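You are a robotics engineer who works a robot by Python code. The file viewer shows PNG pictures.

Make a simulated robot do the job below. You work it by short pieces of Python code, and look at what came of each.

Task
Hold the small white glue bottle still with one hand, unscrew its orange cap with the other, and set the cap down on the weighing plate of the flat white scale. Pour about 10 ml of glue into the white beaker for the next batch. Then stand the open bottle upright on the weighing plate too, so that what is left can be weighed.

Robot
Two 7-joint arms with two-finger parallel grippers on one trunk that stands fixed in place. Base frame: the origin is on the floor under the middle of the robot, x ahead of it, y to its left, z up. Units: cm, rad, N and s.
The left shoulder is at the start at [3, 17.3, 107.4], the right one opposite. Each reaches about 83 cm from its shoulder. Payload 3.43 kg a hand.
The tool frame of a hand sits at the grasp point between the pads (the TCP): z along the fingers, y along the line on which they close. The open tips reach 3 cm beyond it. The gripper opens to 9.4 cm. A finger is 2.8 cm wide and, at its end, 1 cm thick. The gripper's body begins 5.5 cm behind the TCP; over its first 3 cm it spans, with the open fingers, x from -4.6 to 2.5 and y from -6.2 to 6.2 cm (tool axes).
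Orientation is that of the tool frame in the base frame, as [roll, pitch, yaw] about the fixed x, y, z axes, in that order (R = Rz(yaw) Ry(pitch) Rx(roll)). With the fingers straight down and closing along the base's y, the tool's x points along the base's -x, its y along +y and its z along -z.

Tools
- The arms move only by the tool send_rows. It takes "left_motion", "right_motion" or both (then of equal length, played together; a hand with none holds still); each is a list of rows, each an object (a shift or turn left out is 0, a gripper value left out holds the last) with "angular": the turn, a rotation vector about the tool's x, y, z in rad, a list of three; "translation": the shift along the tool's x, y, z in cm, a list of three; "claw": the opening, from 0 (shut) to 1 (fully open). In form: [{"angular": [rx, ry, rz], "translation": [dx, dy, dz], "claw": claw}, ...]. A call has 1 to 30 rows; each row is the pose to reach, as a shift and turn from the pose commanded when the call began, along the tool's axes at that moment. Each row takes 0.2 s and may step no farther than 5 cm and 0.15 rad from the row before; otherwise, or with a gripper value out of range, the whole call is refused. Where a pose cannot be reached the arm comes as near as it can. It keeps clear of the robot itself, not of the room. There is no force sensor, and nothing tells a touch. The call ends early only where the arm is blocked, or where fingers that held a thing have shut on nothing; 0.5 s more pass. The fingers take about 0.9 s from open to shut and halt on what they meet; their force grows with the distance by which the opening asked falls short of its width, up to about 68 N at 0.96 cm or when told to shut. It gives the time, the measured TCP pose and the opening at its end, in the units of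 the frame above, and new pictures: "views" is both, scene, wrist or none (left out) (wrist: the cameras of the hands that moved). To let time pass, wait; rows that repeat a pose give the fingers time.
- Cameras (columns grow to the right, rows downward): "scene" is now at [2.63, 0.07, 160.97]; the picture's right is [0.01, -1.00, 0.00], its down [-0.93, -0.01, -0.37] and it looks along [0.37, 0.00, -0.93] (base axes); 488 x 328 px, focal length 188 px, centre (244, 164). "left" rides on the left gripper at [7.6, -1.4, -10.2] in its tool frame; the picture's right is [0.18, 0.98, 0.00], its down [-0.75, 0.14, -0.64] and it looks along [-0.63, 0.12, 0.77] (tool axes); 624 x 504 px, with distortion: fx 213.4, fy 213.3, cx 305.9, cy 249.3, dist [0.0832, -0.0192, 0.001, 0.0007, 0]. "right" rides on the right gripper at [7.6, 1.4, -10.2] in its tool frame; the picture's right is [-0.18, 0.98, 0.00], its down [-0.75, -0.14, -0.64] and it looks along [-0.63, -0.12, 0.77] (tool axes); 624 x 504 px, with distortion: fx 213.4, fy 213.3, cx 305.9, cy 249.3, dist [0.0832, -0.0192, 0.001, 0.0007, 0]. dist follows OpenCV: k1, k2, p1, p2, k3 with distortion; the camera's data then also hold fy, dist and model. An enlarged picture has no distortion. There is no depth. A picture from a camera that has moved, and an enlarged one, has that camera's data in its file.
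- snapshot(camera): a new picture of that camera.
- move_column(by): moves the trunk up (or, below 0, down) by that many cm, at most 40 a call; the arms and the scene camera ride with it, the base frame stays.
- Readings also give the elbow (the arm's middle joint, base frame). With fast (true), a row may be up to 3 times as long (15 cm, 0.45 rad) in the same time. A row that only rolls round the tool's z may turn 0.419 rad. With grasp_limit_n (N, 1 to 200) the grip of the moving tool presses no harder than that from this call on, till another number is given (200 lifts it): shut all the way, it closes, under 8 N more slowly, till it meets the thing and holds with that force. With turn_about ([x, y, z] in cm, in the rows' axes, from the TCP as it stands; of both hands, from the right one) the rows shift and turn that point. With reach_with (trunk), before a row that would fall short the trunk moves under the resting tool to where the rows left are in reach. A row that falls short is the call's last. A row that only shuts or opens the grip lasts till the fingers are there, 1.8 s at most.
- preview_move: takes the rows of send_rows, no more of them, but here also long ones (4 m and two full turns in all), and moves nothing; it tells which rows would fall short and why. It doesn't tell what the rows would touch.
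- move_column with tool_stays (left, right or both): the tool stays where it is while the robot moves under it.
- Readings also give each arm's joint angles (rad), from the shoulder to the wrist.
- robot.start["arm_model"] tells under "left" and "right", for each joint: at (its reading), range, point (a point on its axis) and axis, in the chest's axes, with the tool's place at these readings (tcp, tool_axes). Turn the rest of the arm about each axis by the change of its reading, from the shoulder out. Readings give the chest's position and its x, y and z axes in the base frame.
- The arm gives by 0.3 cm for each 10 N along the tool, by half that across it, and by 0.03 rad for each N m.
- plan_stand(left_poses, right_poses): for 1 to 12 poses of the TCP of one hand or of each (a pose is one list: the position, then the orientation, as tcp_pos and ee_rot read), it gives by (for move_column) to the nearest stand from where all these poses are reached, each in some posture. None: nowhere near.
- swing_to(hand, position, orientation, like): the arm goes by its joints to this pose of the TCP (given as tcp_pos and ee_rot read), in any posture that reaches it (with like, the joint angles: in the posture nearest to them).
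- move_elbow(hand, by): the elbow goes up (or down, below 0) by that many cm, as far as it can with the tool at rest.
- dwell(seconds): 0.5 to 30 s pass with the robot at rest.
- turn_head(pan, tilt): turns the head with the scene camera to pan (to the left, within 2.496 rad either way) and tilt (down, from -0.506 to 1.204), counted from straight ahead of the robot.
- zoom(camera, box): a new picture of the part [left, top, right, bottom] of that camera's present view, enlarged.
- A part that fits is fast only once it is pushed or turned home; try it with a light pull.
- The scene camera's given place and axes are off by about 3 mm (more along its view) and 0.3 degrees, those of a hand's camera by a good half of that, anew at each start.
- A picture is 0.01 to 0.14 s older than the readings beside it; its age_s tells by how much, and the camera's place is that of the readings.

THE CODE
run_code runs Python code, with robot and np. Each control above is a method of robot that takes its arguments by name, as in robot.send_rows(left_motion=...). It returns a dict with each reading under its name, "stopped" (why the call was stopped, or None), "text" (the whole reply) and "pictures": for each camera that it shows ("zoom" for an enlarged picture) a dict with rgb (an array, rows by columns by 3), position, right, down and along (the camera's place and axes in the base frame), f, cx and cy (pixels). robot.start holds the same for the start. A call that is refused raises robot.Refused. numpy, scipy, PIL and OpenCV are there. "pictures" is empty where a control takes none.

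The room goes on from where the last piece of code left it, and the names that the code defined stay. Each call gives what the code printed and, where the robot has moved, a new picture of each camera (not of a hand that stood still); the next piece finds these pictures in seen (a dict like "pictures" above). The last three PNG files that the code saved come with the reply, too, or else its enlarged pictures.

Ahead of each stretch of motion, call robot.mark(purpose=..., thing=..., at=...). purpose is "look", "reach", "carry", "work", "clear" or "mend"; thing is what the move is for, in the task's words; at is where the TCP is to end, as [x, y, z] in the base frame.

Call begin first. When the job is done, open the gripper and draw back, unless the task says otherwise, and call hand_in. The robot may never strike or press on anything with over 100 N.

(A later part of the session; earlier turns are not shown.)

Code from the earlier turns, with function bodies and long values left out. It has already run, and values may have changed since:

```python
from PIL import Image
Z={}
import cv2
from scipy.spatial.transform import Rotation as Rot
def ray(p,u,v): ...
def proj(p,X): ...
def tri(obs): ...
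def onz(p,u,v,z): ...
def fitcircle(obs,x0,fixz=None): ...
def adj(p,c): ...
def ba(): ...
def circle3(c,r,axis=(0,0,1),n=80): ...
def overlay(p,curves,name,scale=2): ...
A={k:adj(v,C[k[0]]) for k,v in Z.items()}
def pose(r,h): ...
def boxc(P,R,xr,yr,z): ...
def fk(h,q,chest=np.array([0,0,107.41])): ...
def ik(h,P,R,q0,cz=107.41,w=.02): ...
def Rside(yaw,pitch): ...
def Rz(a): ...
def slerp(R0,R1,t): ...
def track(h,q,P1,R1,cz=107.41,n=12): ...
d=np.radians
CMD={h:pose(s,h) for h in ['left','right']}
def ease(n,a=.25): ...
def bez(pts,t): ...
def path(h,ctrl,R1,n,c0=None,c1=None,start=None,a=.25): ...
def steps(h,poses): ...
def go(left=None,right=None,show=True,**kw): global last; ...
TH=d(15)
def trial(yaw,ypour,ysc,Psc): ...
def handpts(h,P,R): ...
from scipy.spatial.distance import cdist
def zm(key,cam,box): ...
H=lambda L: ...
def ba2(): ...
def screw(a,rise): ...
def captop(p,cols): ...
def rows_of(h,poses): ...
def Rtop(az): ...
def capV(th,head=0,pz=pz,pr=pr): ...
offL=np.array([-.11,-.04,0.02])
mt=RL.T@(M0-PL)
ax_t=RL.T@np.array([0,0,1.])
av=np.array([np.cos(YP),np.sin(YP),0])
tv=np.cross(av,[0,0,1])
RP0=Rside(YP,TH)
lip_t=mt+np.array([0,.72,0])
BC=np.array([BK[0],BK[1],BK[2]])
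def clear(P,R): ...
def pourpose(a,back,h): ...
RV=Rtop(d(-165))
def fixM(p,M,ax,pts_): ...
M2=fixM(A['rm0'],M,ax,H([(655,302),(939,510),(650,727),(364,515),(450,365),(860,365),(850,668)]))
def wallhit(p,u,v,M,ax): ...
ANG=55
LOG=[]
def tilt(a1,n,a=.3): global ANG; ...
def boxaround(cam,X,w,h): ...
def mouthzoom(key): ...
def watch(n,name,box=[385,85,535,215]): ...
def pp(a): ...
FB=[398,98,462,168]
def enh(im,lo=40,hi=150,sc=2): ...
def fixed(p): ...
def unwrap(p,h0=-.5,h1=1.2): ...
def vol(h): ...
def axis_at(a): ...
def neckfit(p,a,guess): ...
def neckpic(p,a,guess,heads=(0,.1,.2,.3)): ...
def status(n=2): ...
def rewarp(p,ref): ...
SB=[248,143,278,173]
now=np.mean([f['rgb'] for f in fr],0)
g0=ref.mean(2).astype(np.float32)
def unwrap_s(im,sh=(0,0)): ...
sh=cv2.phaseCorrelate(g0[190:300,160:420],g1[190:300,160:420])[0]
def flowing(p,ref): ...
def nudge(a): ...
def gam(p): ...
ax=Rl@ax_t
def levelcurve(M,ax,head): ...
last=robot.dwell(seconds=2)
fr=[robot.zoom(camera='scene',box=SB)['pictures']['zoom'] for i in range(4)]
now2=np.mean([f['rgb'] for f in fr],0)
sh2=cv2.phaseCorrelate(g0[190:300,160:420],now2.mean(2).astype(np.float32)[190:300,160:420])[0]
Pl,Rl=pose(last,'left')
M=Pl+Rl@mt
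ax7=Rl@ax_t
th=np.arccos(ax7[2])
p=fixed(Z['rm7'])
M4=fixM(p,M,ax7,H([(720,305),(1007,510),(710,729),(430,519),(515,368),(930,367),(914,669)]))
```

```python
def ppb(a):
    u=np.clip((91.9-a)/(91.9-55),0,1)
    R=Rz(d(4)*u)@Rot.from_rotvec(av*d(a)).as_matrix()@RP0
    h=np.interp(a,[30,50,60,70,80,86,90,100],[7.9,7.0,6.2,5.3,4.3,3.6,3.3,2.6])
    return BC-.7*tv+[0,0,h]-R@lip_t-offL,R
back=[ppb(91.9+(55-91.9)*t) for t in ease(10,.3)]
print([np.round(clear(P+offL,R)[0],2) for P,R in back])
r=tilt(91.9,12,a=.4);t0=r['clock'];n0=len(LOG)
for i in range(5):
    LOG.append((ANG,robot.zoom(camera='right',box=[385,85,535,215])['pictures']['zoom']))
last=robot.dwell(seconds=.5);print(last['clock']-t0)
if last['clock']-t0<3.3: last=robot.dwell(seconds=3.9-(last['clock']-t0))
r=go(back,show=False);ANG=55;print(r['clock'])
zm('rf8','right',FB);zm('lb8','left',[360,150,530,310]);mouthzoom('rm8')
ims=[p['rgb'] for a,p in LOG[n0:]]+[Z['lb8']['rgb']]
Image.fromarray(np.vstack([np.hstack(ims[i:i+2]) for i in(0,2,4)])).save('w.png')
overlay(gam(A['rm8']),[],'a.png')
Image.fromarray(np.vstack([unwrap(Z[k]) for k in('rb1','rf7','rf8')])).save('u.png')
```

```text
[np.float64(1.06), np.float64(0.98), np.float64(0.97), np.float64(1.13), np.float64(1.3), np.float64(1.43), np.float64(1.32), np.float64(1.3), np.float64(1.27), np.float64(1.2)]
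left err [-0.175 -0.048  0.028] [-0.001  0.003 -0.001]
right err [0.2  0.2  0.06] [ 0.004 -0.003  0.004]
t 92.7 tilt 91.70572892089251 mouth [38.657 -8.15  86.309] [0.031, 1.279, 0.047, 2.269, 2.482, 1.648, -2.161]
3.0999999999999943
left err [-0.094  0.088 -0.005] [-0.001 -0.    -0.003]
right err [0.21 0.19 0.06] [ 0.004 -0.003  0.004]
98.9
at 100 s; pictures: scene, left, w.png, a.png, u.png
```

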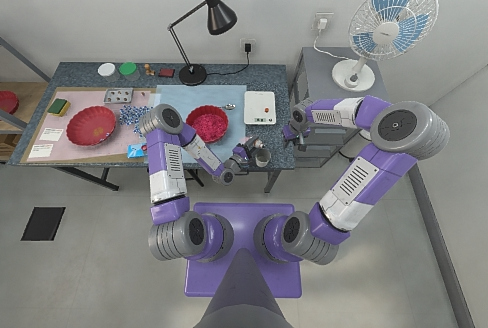

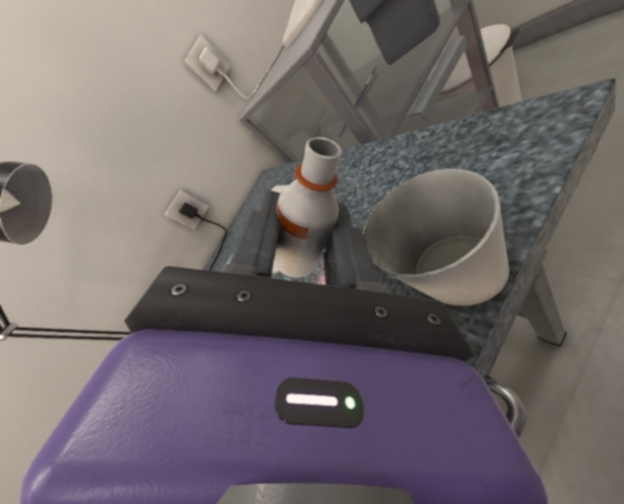

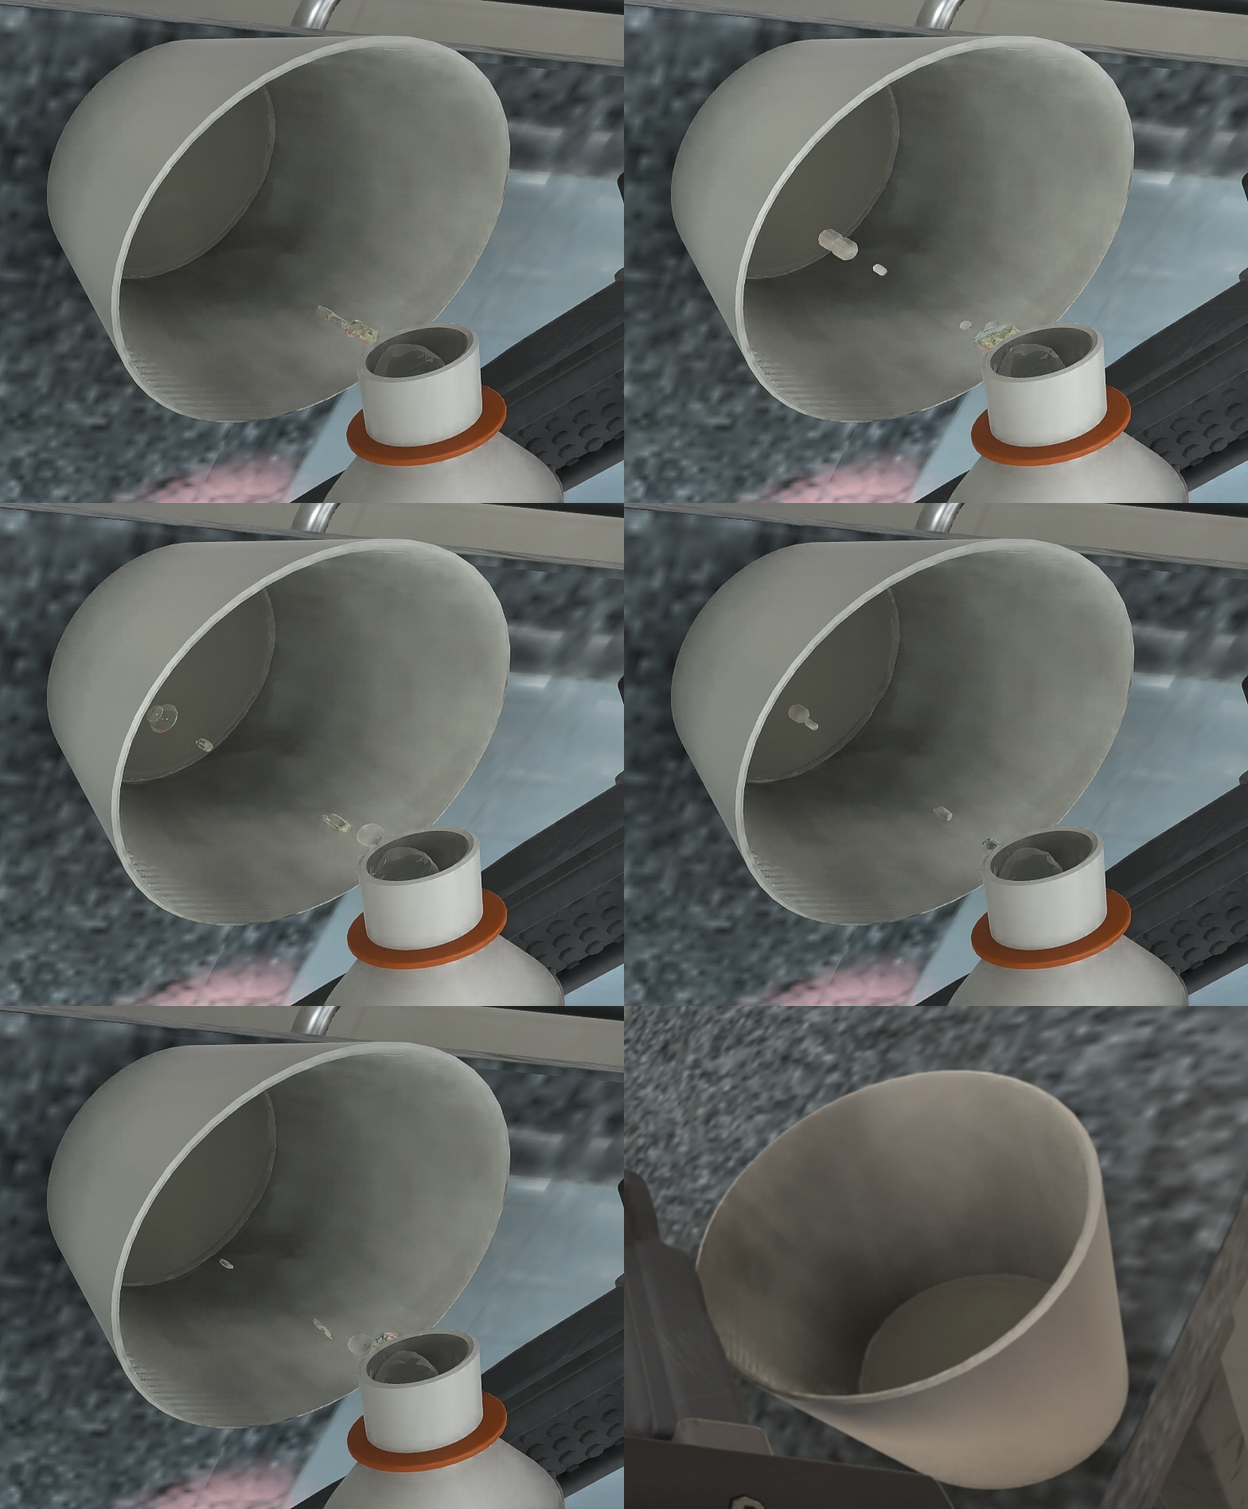

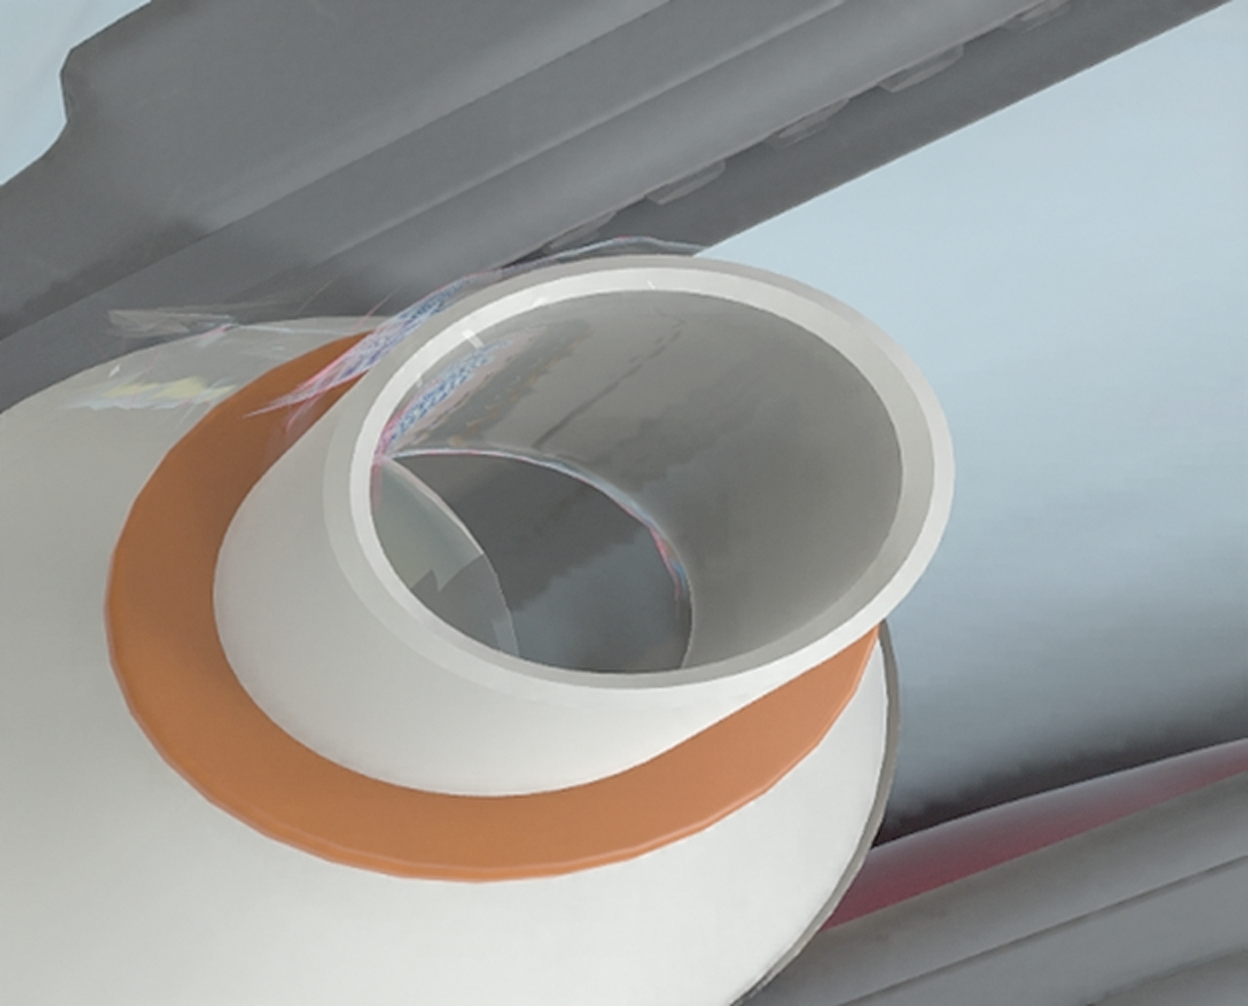

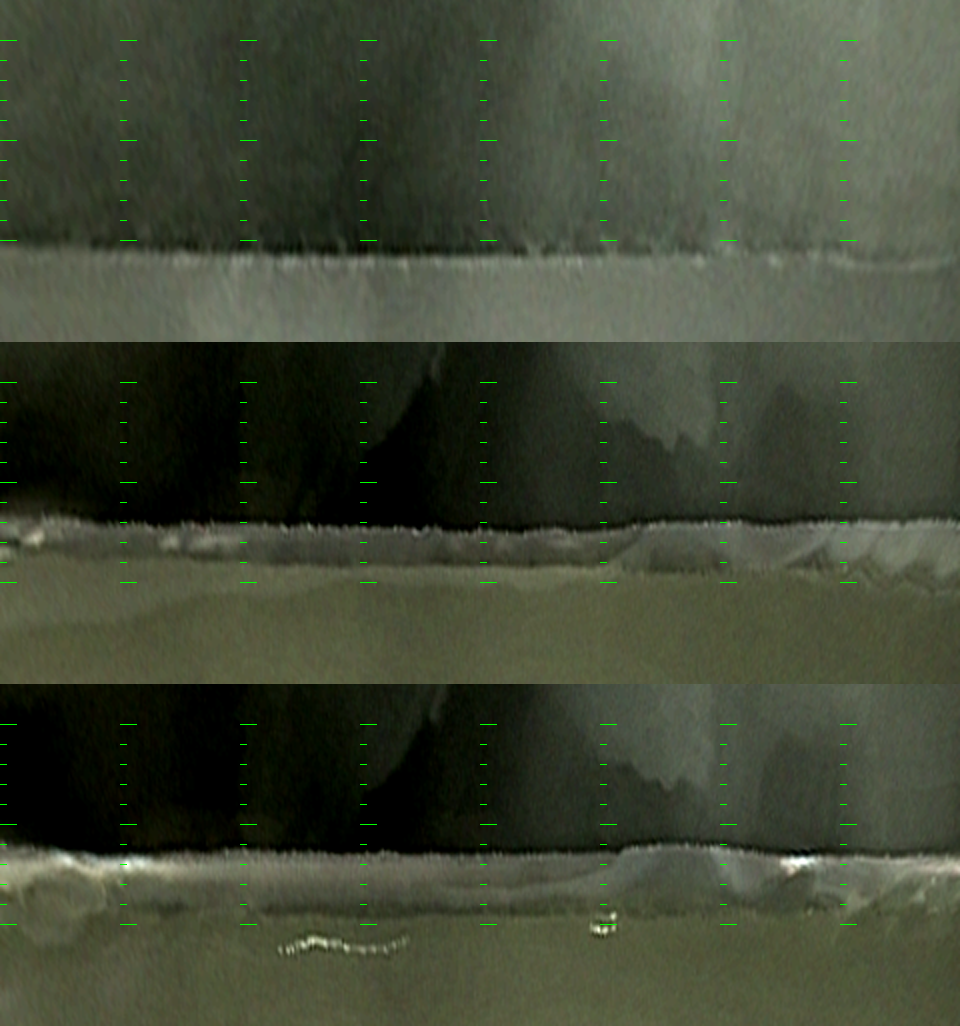

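```python
Pl,Rl=pose(last,'left');M=Pl+Rl@mt;ax8=Rl@ax_t;th=np.arccos(ax8[2])
p=fixed(Z['rm8'])
M5=fixM(p,M,ax8,H([(645,254),(954,470),(630,711),(324,490),(415,325),(865,318),(860,642),(400,640)]));print(M5-M,ax8)
for u,v in H([(390,460),(440,495),(482,552),(505,600),(517,650)]):
    X,zz,rho=wallhit(p,u,v,M5,ax8);head=X[2]-(M5[2]-.655*np.sin(th))
    print(round(zz,2),round(rho,2),round(head,2),capV(th,head))
overlay(gam(p),[circle3(M5,.79,ax8),circle3(M5,.655,ax8),circle3(M5-1.65*ax8,.655,ax8),circle3(M5-1.45*ax8,1.1,ax8),levelcurve(M5,ax8,-2.32),levelcurve(M5,ax8,-3.0),circle3(M5-3.35*ax8,1.78,ax8)],'b.png')
fr=[robot.zoom(camera='scene',box=SB)['pictures']['zoom'] for i in range(3)]
now3=np.mean([f['rgb'] for f in fr],0)
Image.fromarray(np.vstack([unwrap_s(Z['s4']['rgb']),unwrap_s(now2,sh2),unwrap_s(now3,sh2)])).save('u.png')
zm('lm8','left',[260,120,420,290]);Image.fromarray(Z['lm8']['rgb']).save('c.png')
```

```text
[-0.079 -0.29   0.11 ] [-0.638 -0.513  0.574]
-4.73 1.65 -3.05 24.89720592735773
-4.93 1.65 -2.99 25.6871860664016
-5.28 1.65 -2.97 25.974502925978836
-5.56 1.65 -2.96 26.194594398530246
-5.86 1.65 -2.97 26.080620837487132
at 100 s; pictures: b.png, u.png, c.png
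```

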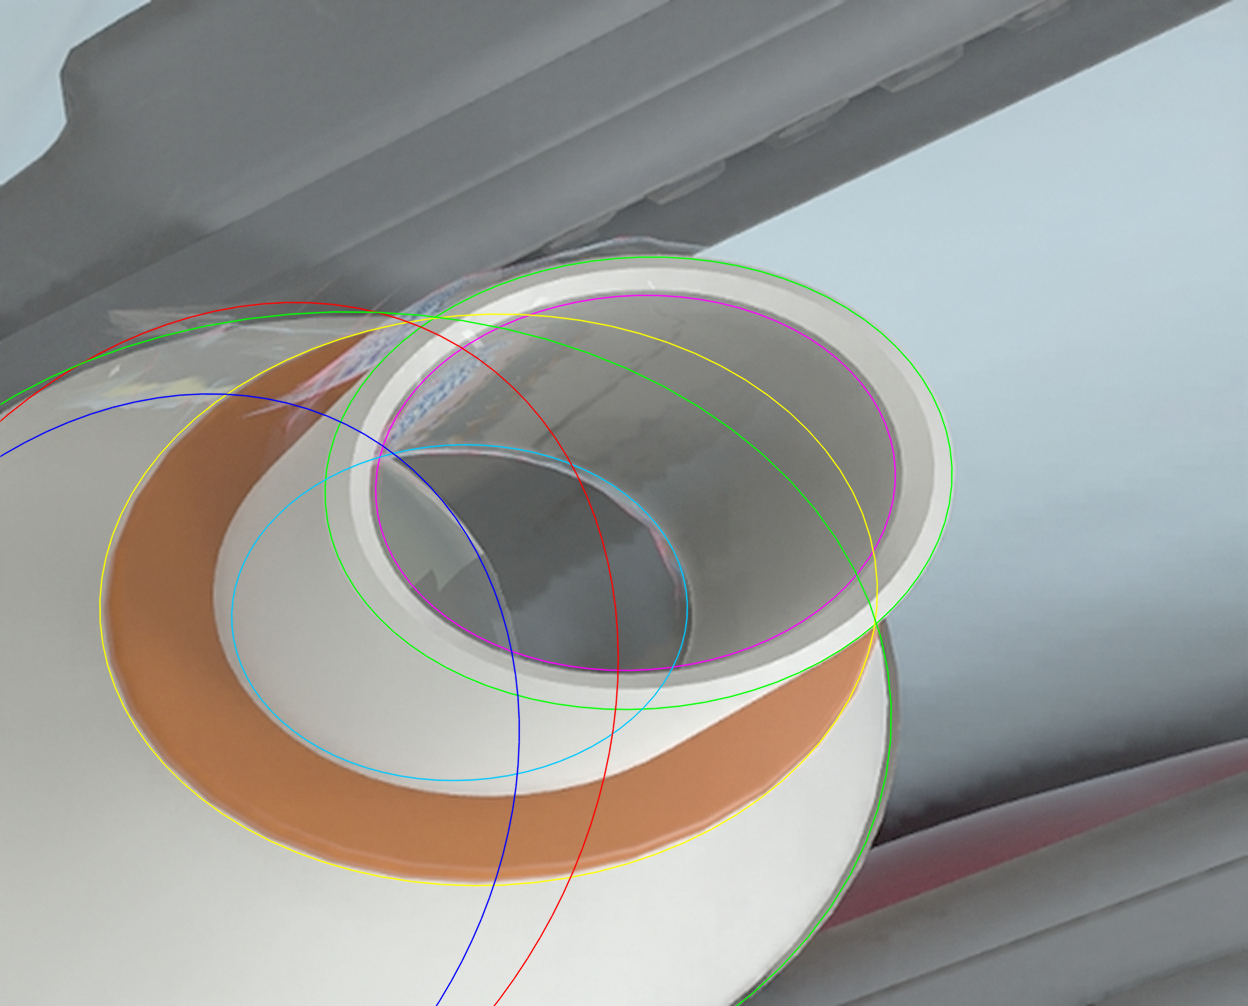

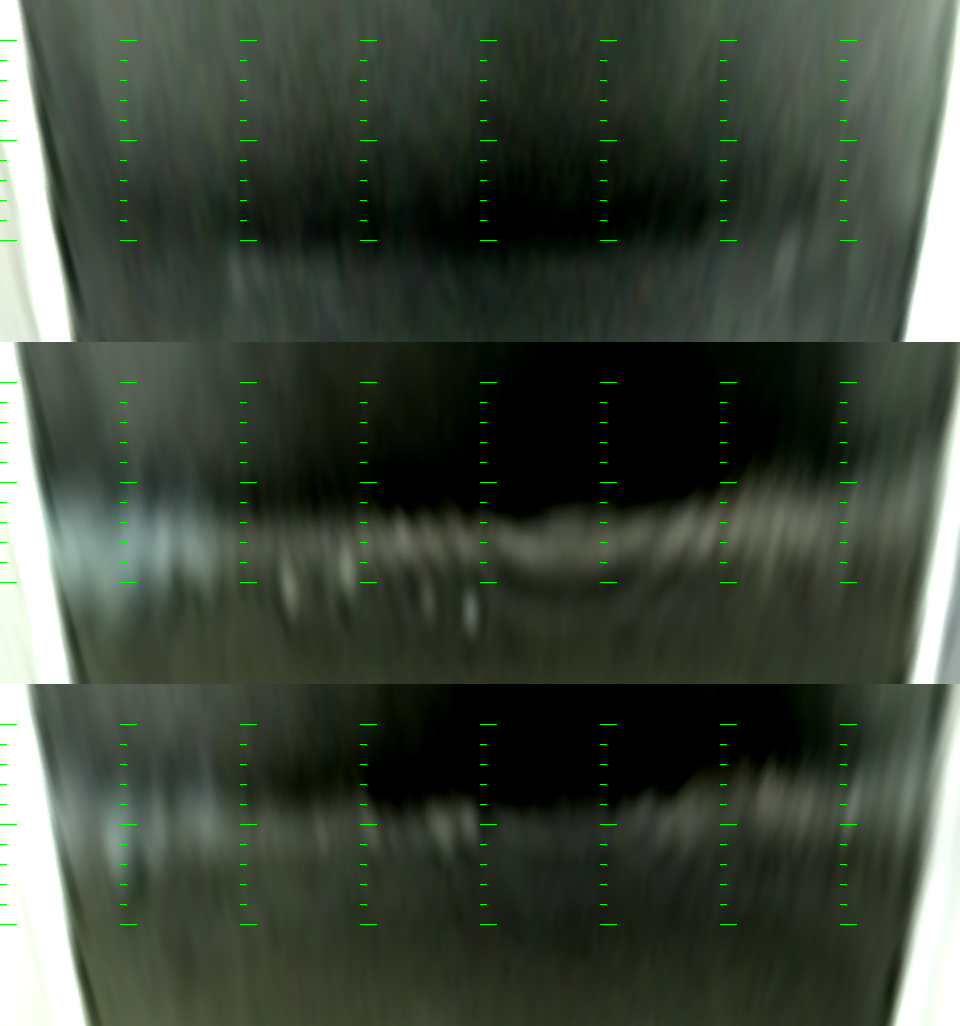

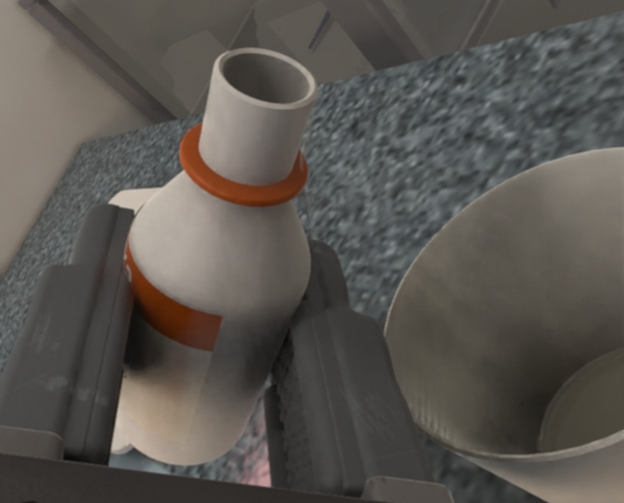

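```python
sh3=cv2.phaseCorrelate(g0[190:300,160:420],now3.mean(2).astype(np.float32)[190:300,160:420])[0];print(sh3)
Image.fromarray(np.vstack([unwrap_s(Z['s4']['rgb']),unwrap_s(now3,sh3)])).save('u.png')
RE=Rside(d(-31),TH);PE=np.array([70.0,-5.2,81.05])
P0,R0=CMD['left'];S=[]
for t in ease(22,.3):
    u=min(1,t/.45);u=u*(2-u)
    Ru=Rside(d(-51+20*t),TH);a_=np.array([np.cos(d(-51+20*t)),np.sin(d(-51+20*t)),0])
    S.append((bez([P0,[46,-3.2,88.5],[69,-5.2,88],PE+[0,0,4],PE+[0,0,.4]],t),Rot.from_rotvec(a_*d(55)*(1-u)).as_matrix()@Ru))
print(steps('left',S),[round(float(clear(P+offL,R)[0]),1) for P,R in S])
def bowlclear(P,R):
    W=handpts('left',P,R);return np.hypot(np.maximum(np.hypot(W[:,0]-56.1,W[:,1]-18.8)-10.8,0),np.maximum(W[:,2]-81.5,0)).min()
print([round(float(bowlclear(*p)),1) for p in S],min(cdist(handpts('left',*p),handpts('right',*CMD['right'])).min() for p in S))
pv=robot.preview_move(left_motion=rows_of('left',S+[(PE-[0,0,.3],RE),(PE-6*RE[:,2]+[0,0,2],RE),(PE-11*RE[:,2]+[0,0,10],RE)]))['text'];print(pv)
```

```text
(0.3631695258354739, -1.191695320782074)
[3.068 0.155] [1.2, 1.3, 1.6, 2.2, 2.5, 2.4, 3.0, 4.5, 6.4, 8.2, 10.2, 12.0, 13.6, 15.0, 15.9, 16.7, 17.1, 17.3, 17.4, 17.4, 17.4, 17.5]
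[12.4, 11.9, 11.1, 10.0, 8.7, 7.2, 5.9, 5.0, 4.4, 3.9, 3.7, 3.5, 3.5, 3.7, 4.0, 4.2, 3.9, 3.4, 3.0, 2.7, 2.5, 2.4] 7.858384109778346
every row is in reach
at 100 s; pictures: scene, u.png
```

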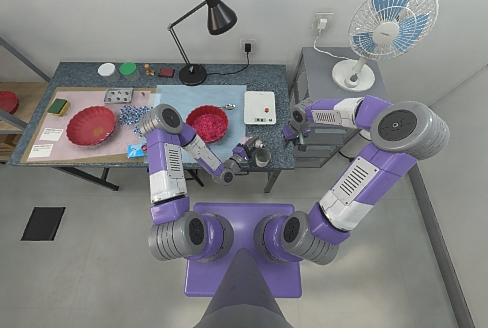

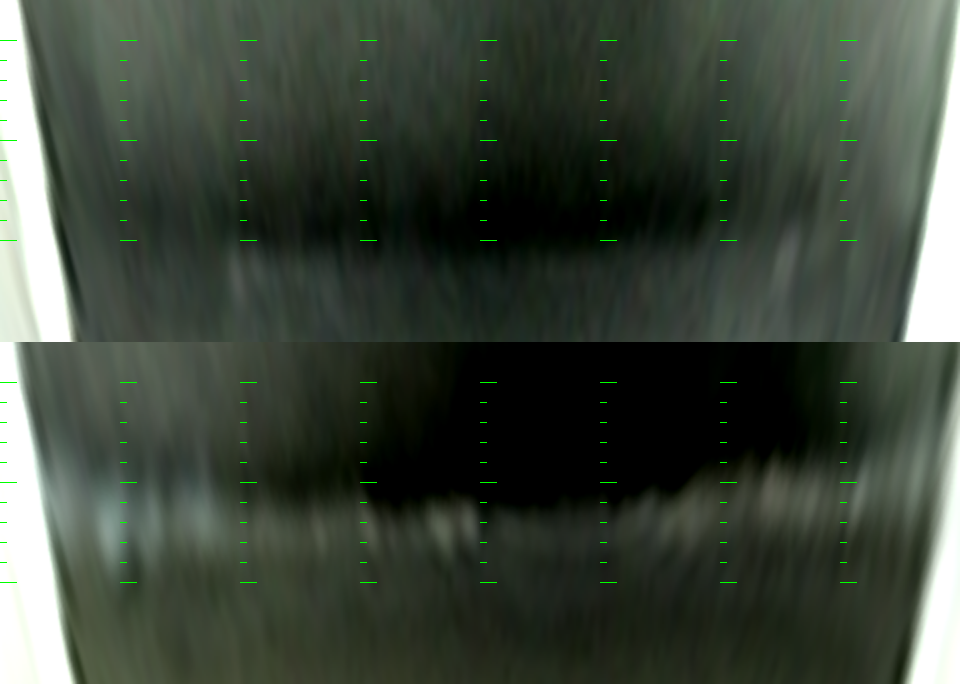

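```python
RE=Rside(d(-28),TH);PE=np.array([70.2,-5.5,81.05]);S=[]
for t in ease(22,.3):
    u=min(1,t/.5);u=u*(2-u);y_=d(-51+23*t)
    S.append((bez([P0,[46.5,-3.5,89],[69,-5.5,88.5],PE+[0,0,4],PE+[0,0,.35]],t),Rot.from_rotvec(np.array([np.cos(y_),np.sin(y_),0])*d(55)*(1-u)).as_matrix()@Rside(y_,TH)))
print(steps('left',S),min(clear(P+offL,R)[0] for P,R in S),min(bowlclear(*p) for p in S))
pv=robot.preview_move(left_motion=rows_of('left',S+[(PE-[0,0,.3],RE),(PE-6*RE[:,2]+[0,0,2],RE),(PE-11*RE[:,2]+[0,0,10],RE)]))['text'];print(pv)
assert pv.startswith('every')
robot.mark(purpose='carry',thing='open glue bottle',at=PE.tolist())
r=go(S)
zm('s10','scene',[225,82,295,140]);zm('l20','left',[230,120,440,300]);
```

```text
[3.072 0.147] 1.243479101587728 2.9389014613327733
every row is in reach
clock: 104.5
left_tcp_pos: [70.19, -5.67, 81.43]
left_ee_rot: [3.139, -1.305, -0.494]
left_opening: 3.52
left_joint angles: [0.215, 1.557, 0.574, 1.169, 2.709, 0.515, -0.73]
left_elbow: [34.88, 21.13, 103.58]
right_tcp_pos: [41.4, -19.61, 90.05]
right_ee_rot: [3.139, 0.004, -2.876]
right_opening: 3.54
right_joint angles: [0.33, 0.538, 0.363, 2.04, -0.817, 0.768, 0.372]
right_elbow: [21.67, -31.11, 130.12]
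left joints allow a turn about the tool's z of: [3.316, -4.363]
trunk travel left (down, up): [-19.1, 21.9]
chest position: [0.05, 0.04, 107.59]
chest axes: [[1.0, 0.0, 0.0], [0.0, 1.0, 0.0], [0.0, 0.0, 1.0]]
head pan, tilt: [0.012, 1.194]
left err [-0.01 -0.17  0.03] [ 0.001  0.004 -0.008]
right err [0.2  0.19 0.05] [ 0.004 -0.003  0.004]
at 105 s; pictures: scene, left, 209_zoom.png, 210_zoom.png
```

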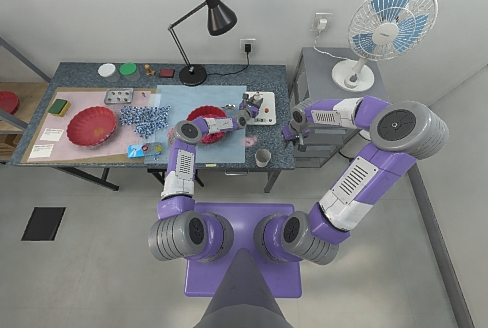

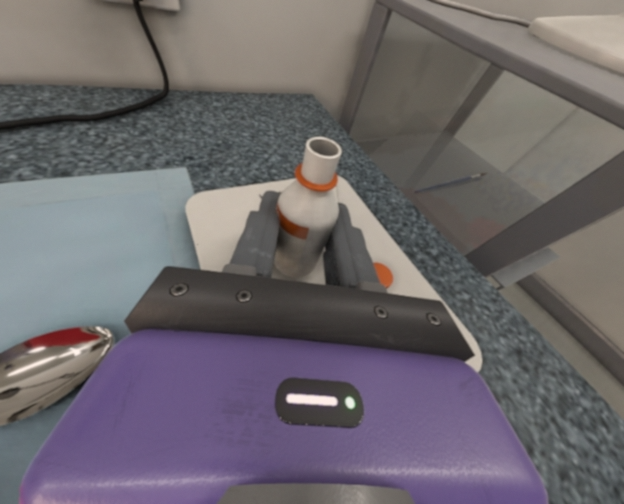

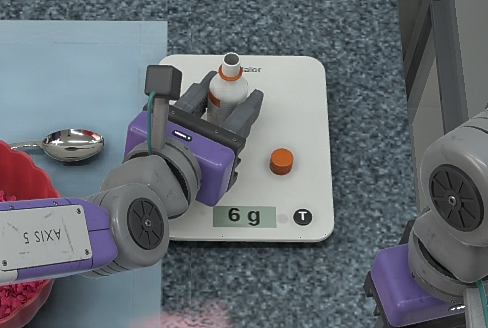

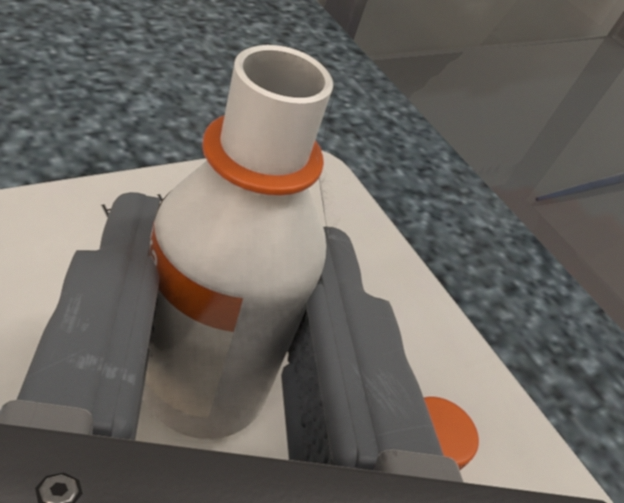

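```python
r=go([(PE+[0,0,.15],RE),(PE,RE)],show=False)
zm('s11','scene',[235,86,285,130]);
```

```text
left err [ 0.01 -0.02 -0.05] [ 0.001  0.005 -0.006]
right err [0.2  0.19 0.06] [ 0.004 -0.003  0.004]
at 105 s; pictures: scene, left, 213_zoom.png
```

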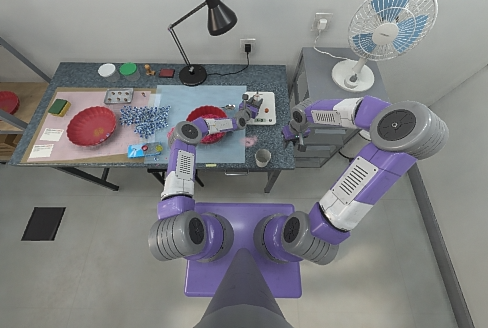

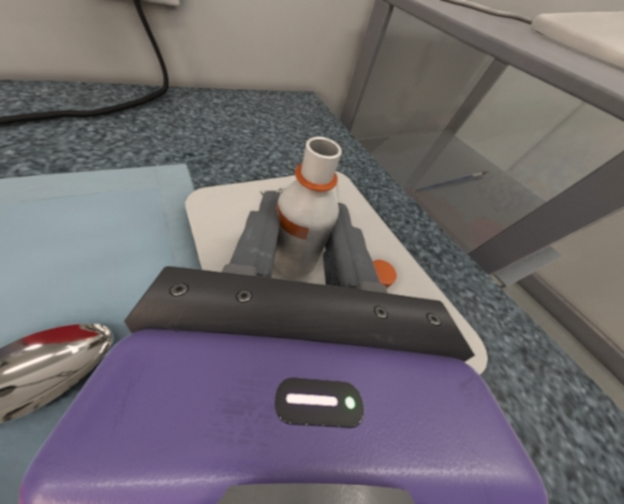

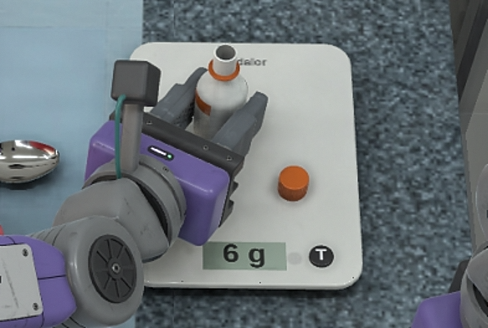

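```python
PE=PE-[0,0,.15]
r=go([(PE,RE)],show=False)
zm('s12','scene',[235,86,285,130]);zm('l21','left',[230,120,440,300]);
```

```text
left err [ 0.    0.02 -0.01] [-0.001 -0.001  0.   ]
right err [0.18 0.2  0.07] [ 0.004 -0.003  0.004]
at 106 s; pictures: scene, 216_zoom.png, 217_zoom.png
```

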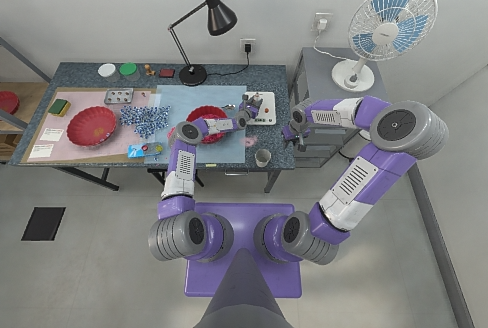

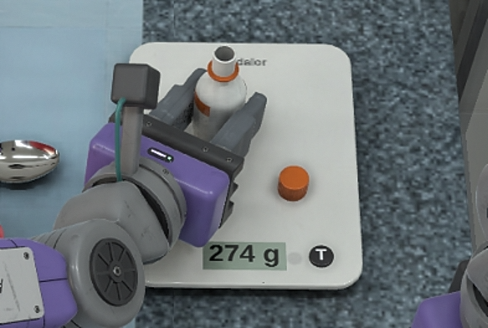

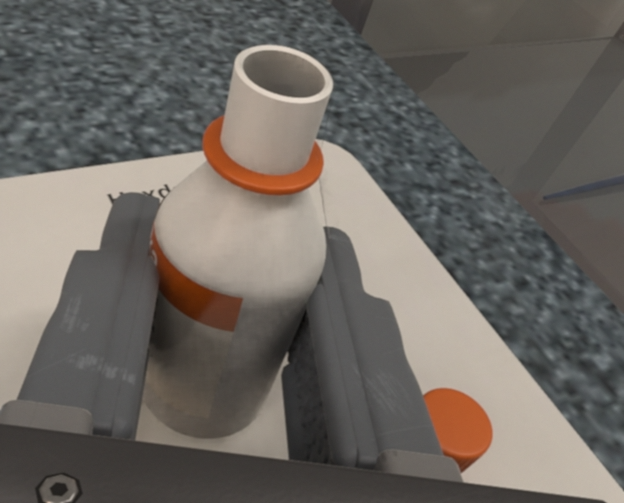

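```python
PF=PE-11*RE[:,2]+[0,0,8]
robot.mark(purpose='clear',thing='open glue bottle',at=PF.round(1).tolist())
r=go([(PE,RE,.68)],show=False);print(r['left_opening'])
assert r['left_opening']>5.5
ts=ease(11,.35)
S=[(bez([PE,PE-7*RE[:,2]+[0,0,1],PF],t),RE,float(np.interp(t,[.3,.9],[.68,1]))) for t in ts]
SR=path('right',[[41.2,-21.5,98]],RV,11,.38,1,a=.35)
pv=robot.preview_move(left_motion=rows_of('left',S),right_motion=rows_of('right',SR))['text'];print(pv,min(bowlclear(*p[:2]) for p in S))
assert pv.startswith('every')
r=go(S,SR)
zm('s13','scene',[200,82,310,180]);zm('l22','left',[190,130,470,300]);zm('r22','right',[345,70,490,200]);
```

```text
left err [ 0.02 -0.09 -0.16] [-0.001 -0.001  0.001]
right err [0.2  0.2  0.06] [ 0.004 -0.003  0.004]
6.4
every row is in reach 1.2194242984977728
clock: 109.6
left_tcp_pos: [60.81, -0.48, 91.76]
left_ee_rot: [-3.139, -1.309, -0.497]
left_opening: 9.42
left_joint angles: [0.145, 1.018, 0.311, 1.873, 2.85, 0.819, -0.527]
left_elbow: [32.07, 25.11, 119.38]
right_tcp_pos: [41.25, -21.42, 98.03]
right_ee_rot: [3.138, 0.002, -2.878]
right_opening: 9.26
right_joint angles: [0.379, 0.363, 0.452, 1.976, -0.628, 0.956, 0.187]
right_elbow: [17.06, -30.91, 133.39]
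left joints allow a turn about the tool's z of: [3.665, -3.491]
right joints allow a turn about the tool's z of: [2.967, -3.665]
trunk travel left (down, up): [-19.1, 21.9]
chest position: [-0.02, -0.01, 107.45]
chest axes: [[1.0, 0.0, 0.0001], [0.0, 1.0, -0.0001], [-0.0001, 0.0001, 1.0]]
head pan, tilt: [0.012, 1.194]
left err [-0.009  0.032  0.013] [ 0.001 -0.    -0.006]
right err [0.05 0.08 0.03] [ 0.004 -0.001  0.002]
at 110 s; pictures: scene, right, left, 222_zoom.png, 223_zoom.png, 224_zoom.png
```

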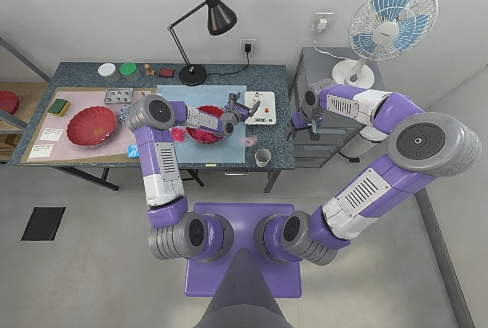

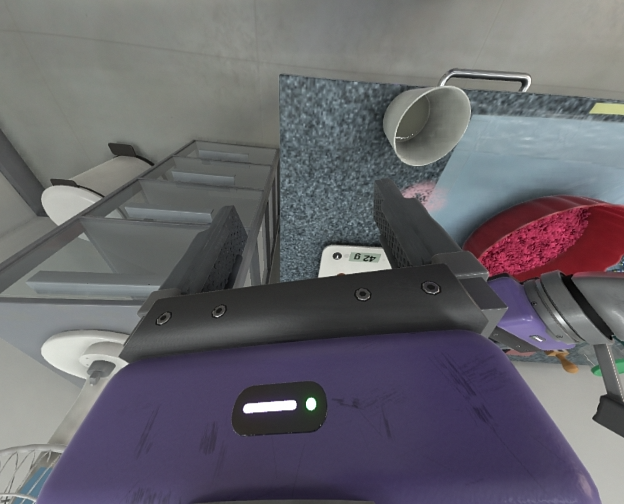

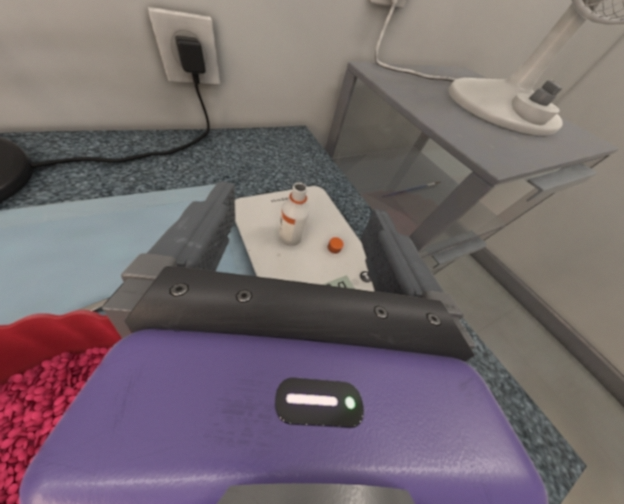

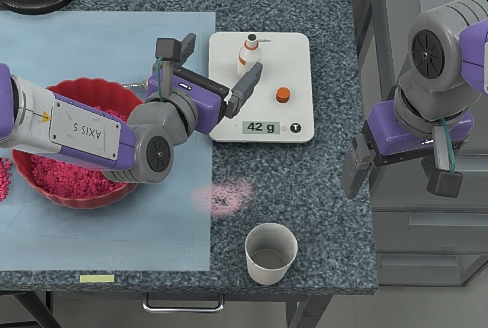

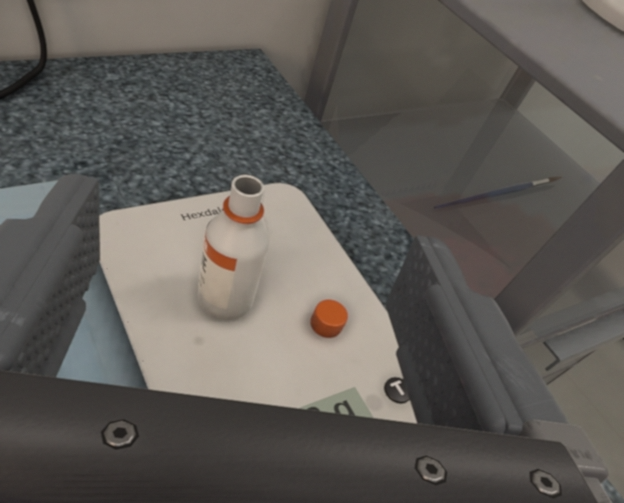

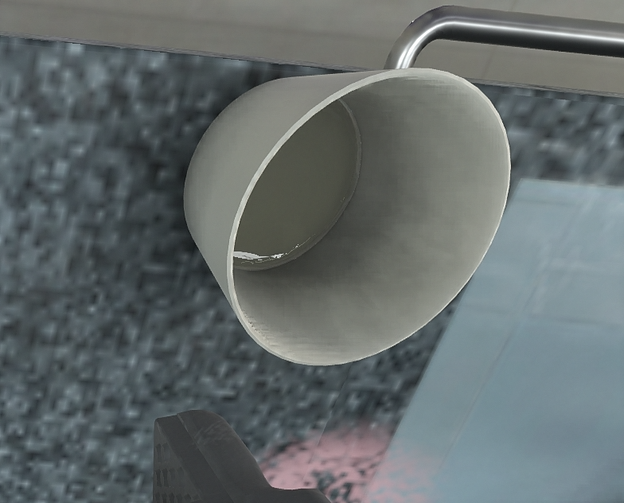

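```python
zm('s14','scene',[210,80,310,180]);zm('s15','scene',[225,135,280,185])
Image.fromarray(np.vstack([np.hstack([Z['s1']['rgb'],Z['s14']['rgb']]),np.hstack([Z['s2']['rgb'],Z['s15']['rgb']])])).resize((1464,984),Image.BICUBIC).save('cmp.png')
```

```text
at 110 s; pictures: cmp.png
```

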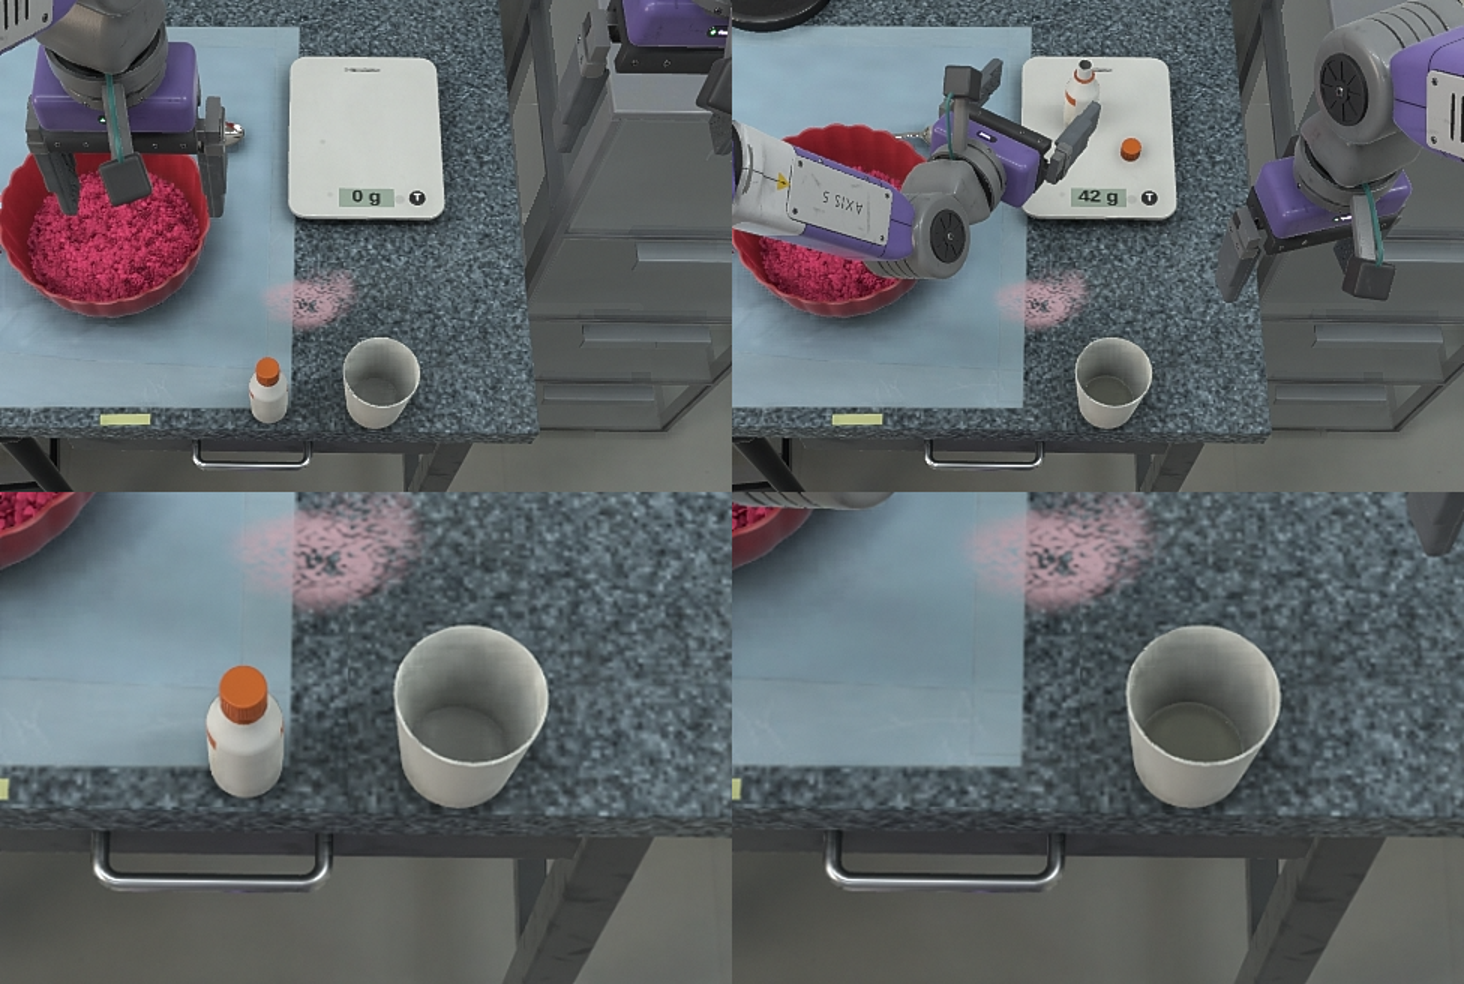

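Request:
hand_in()

```text
Handed in.
```

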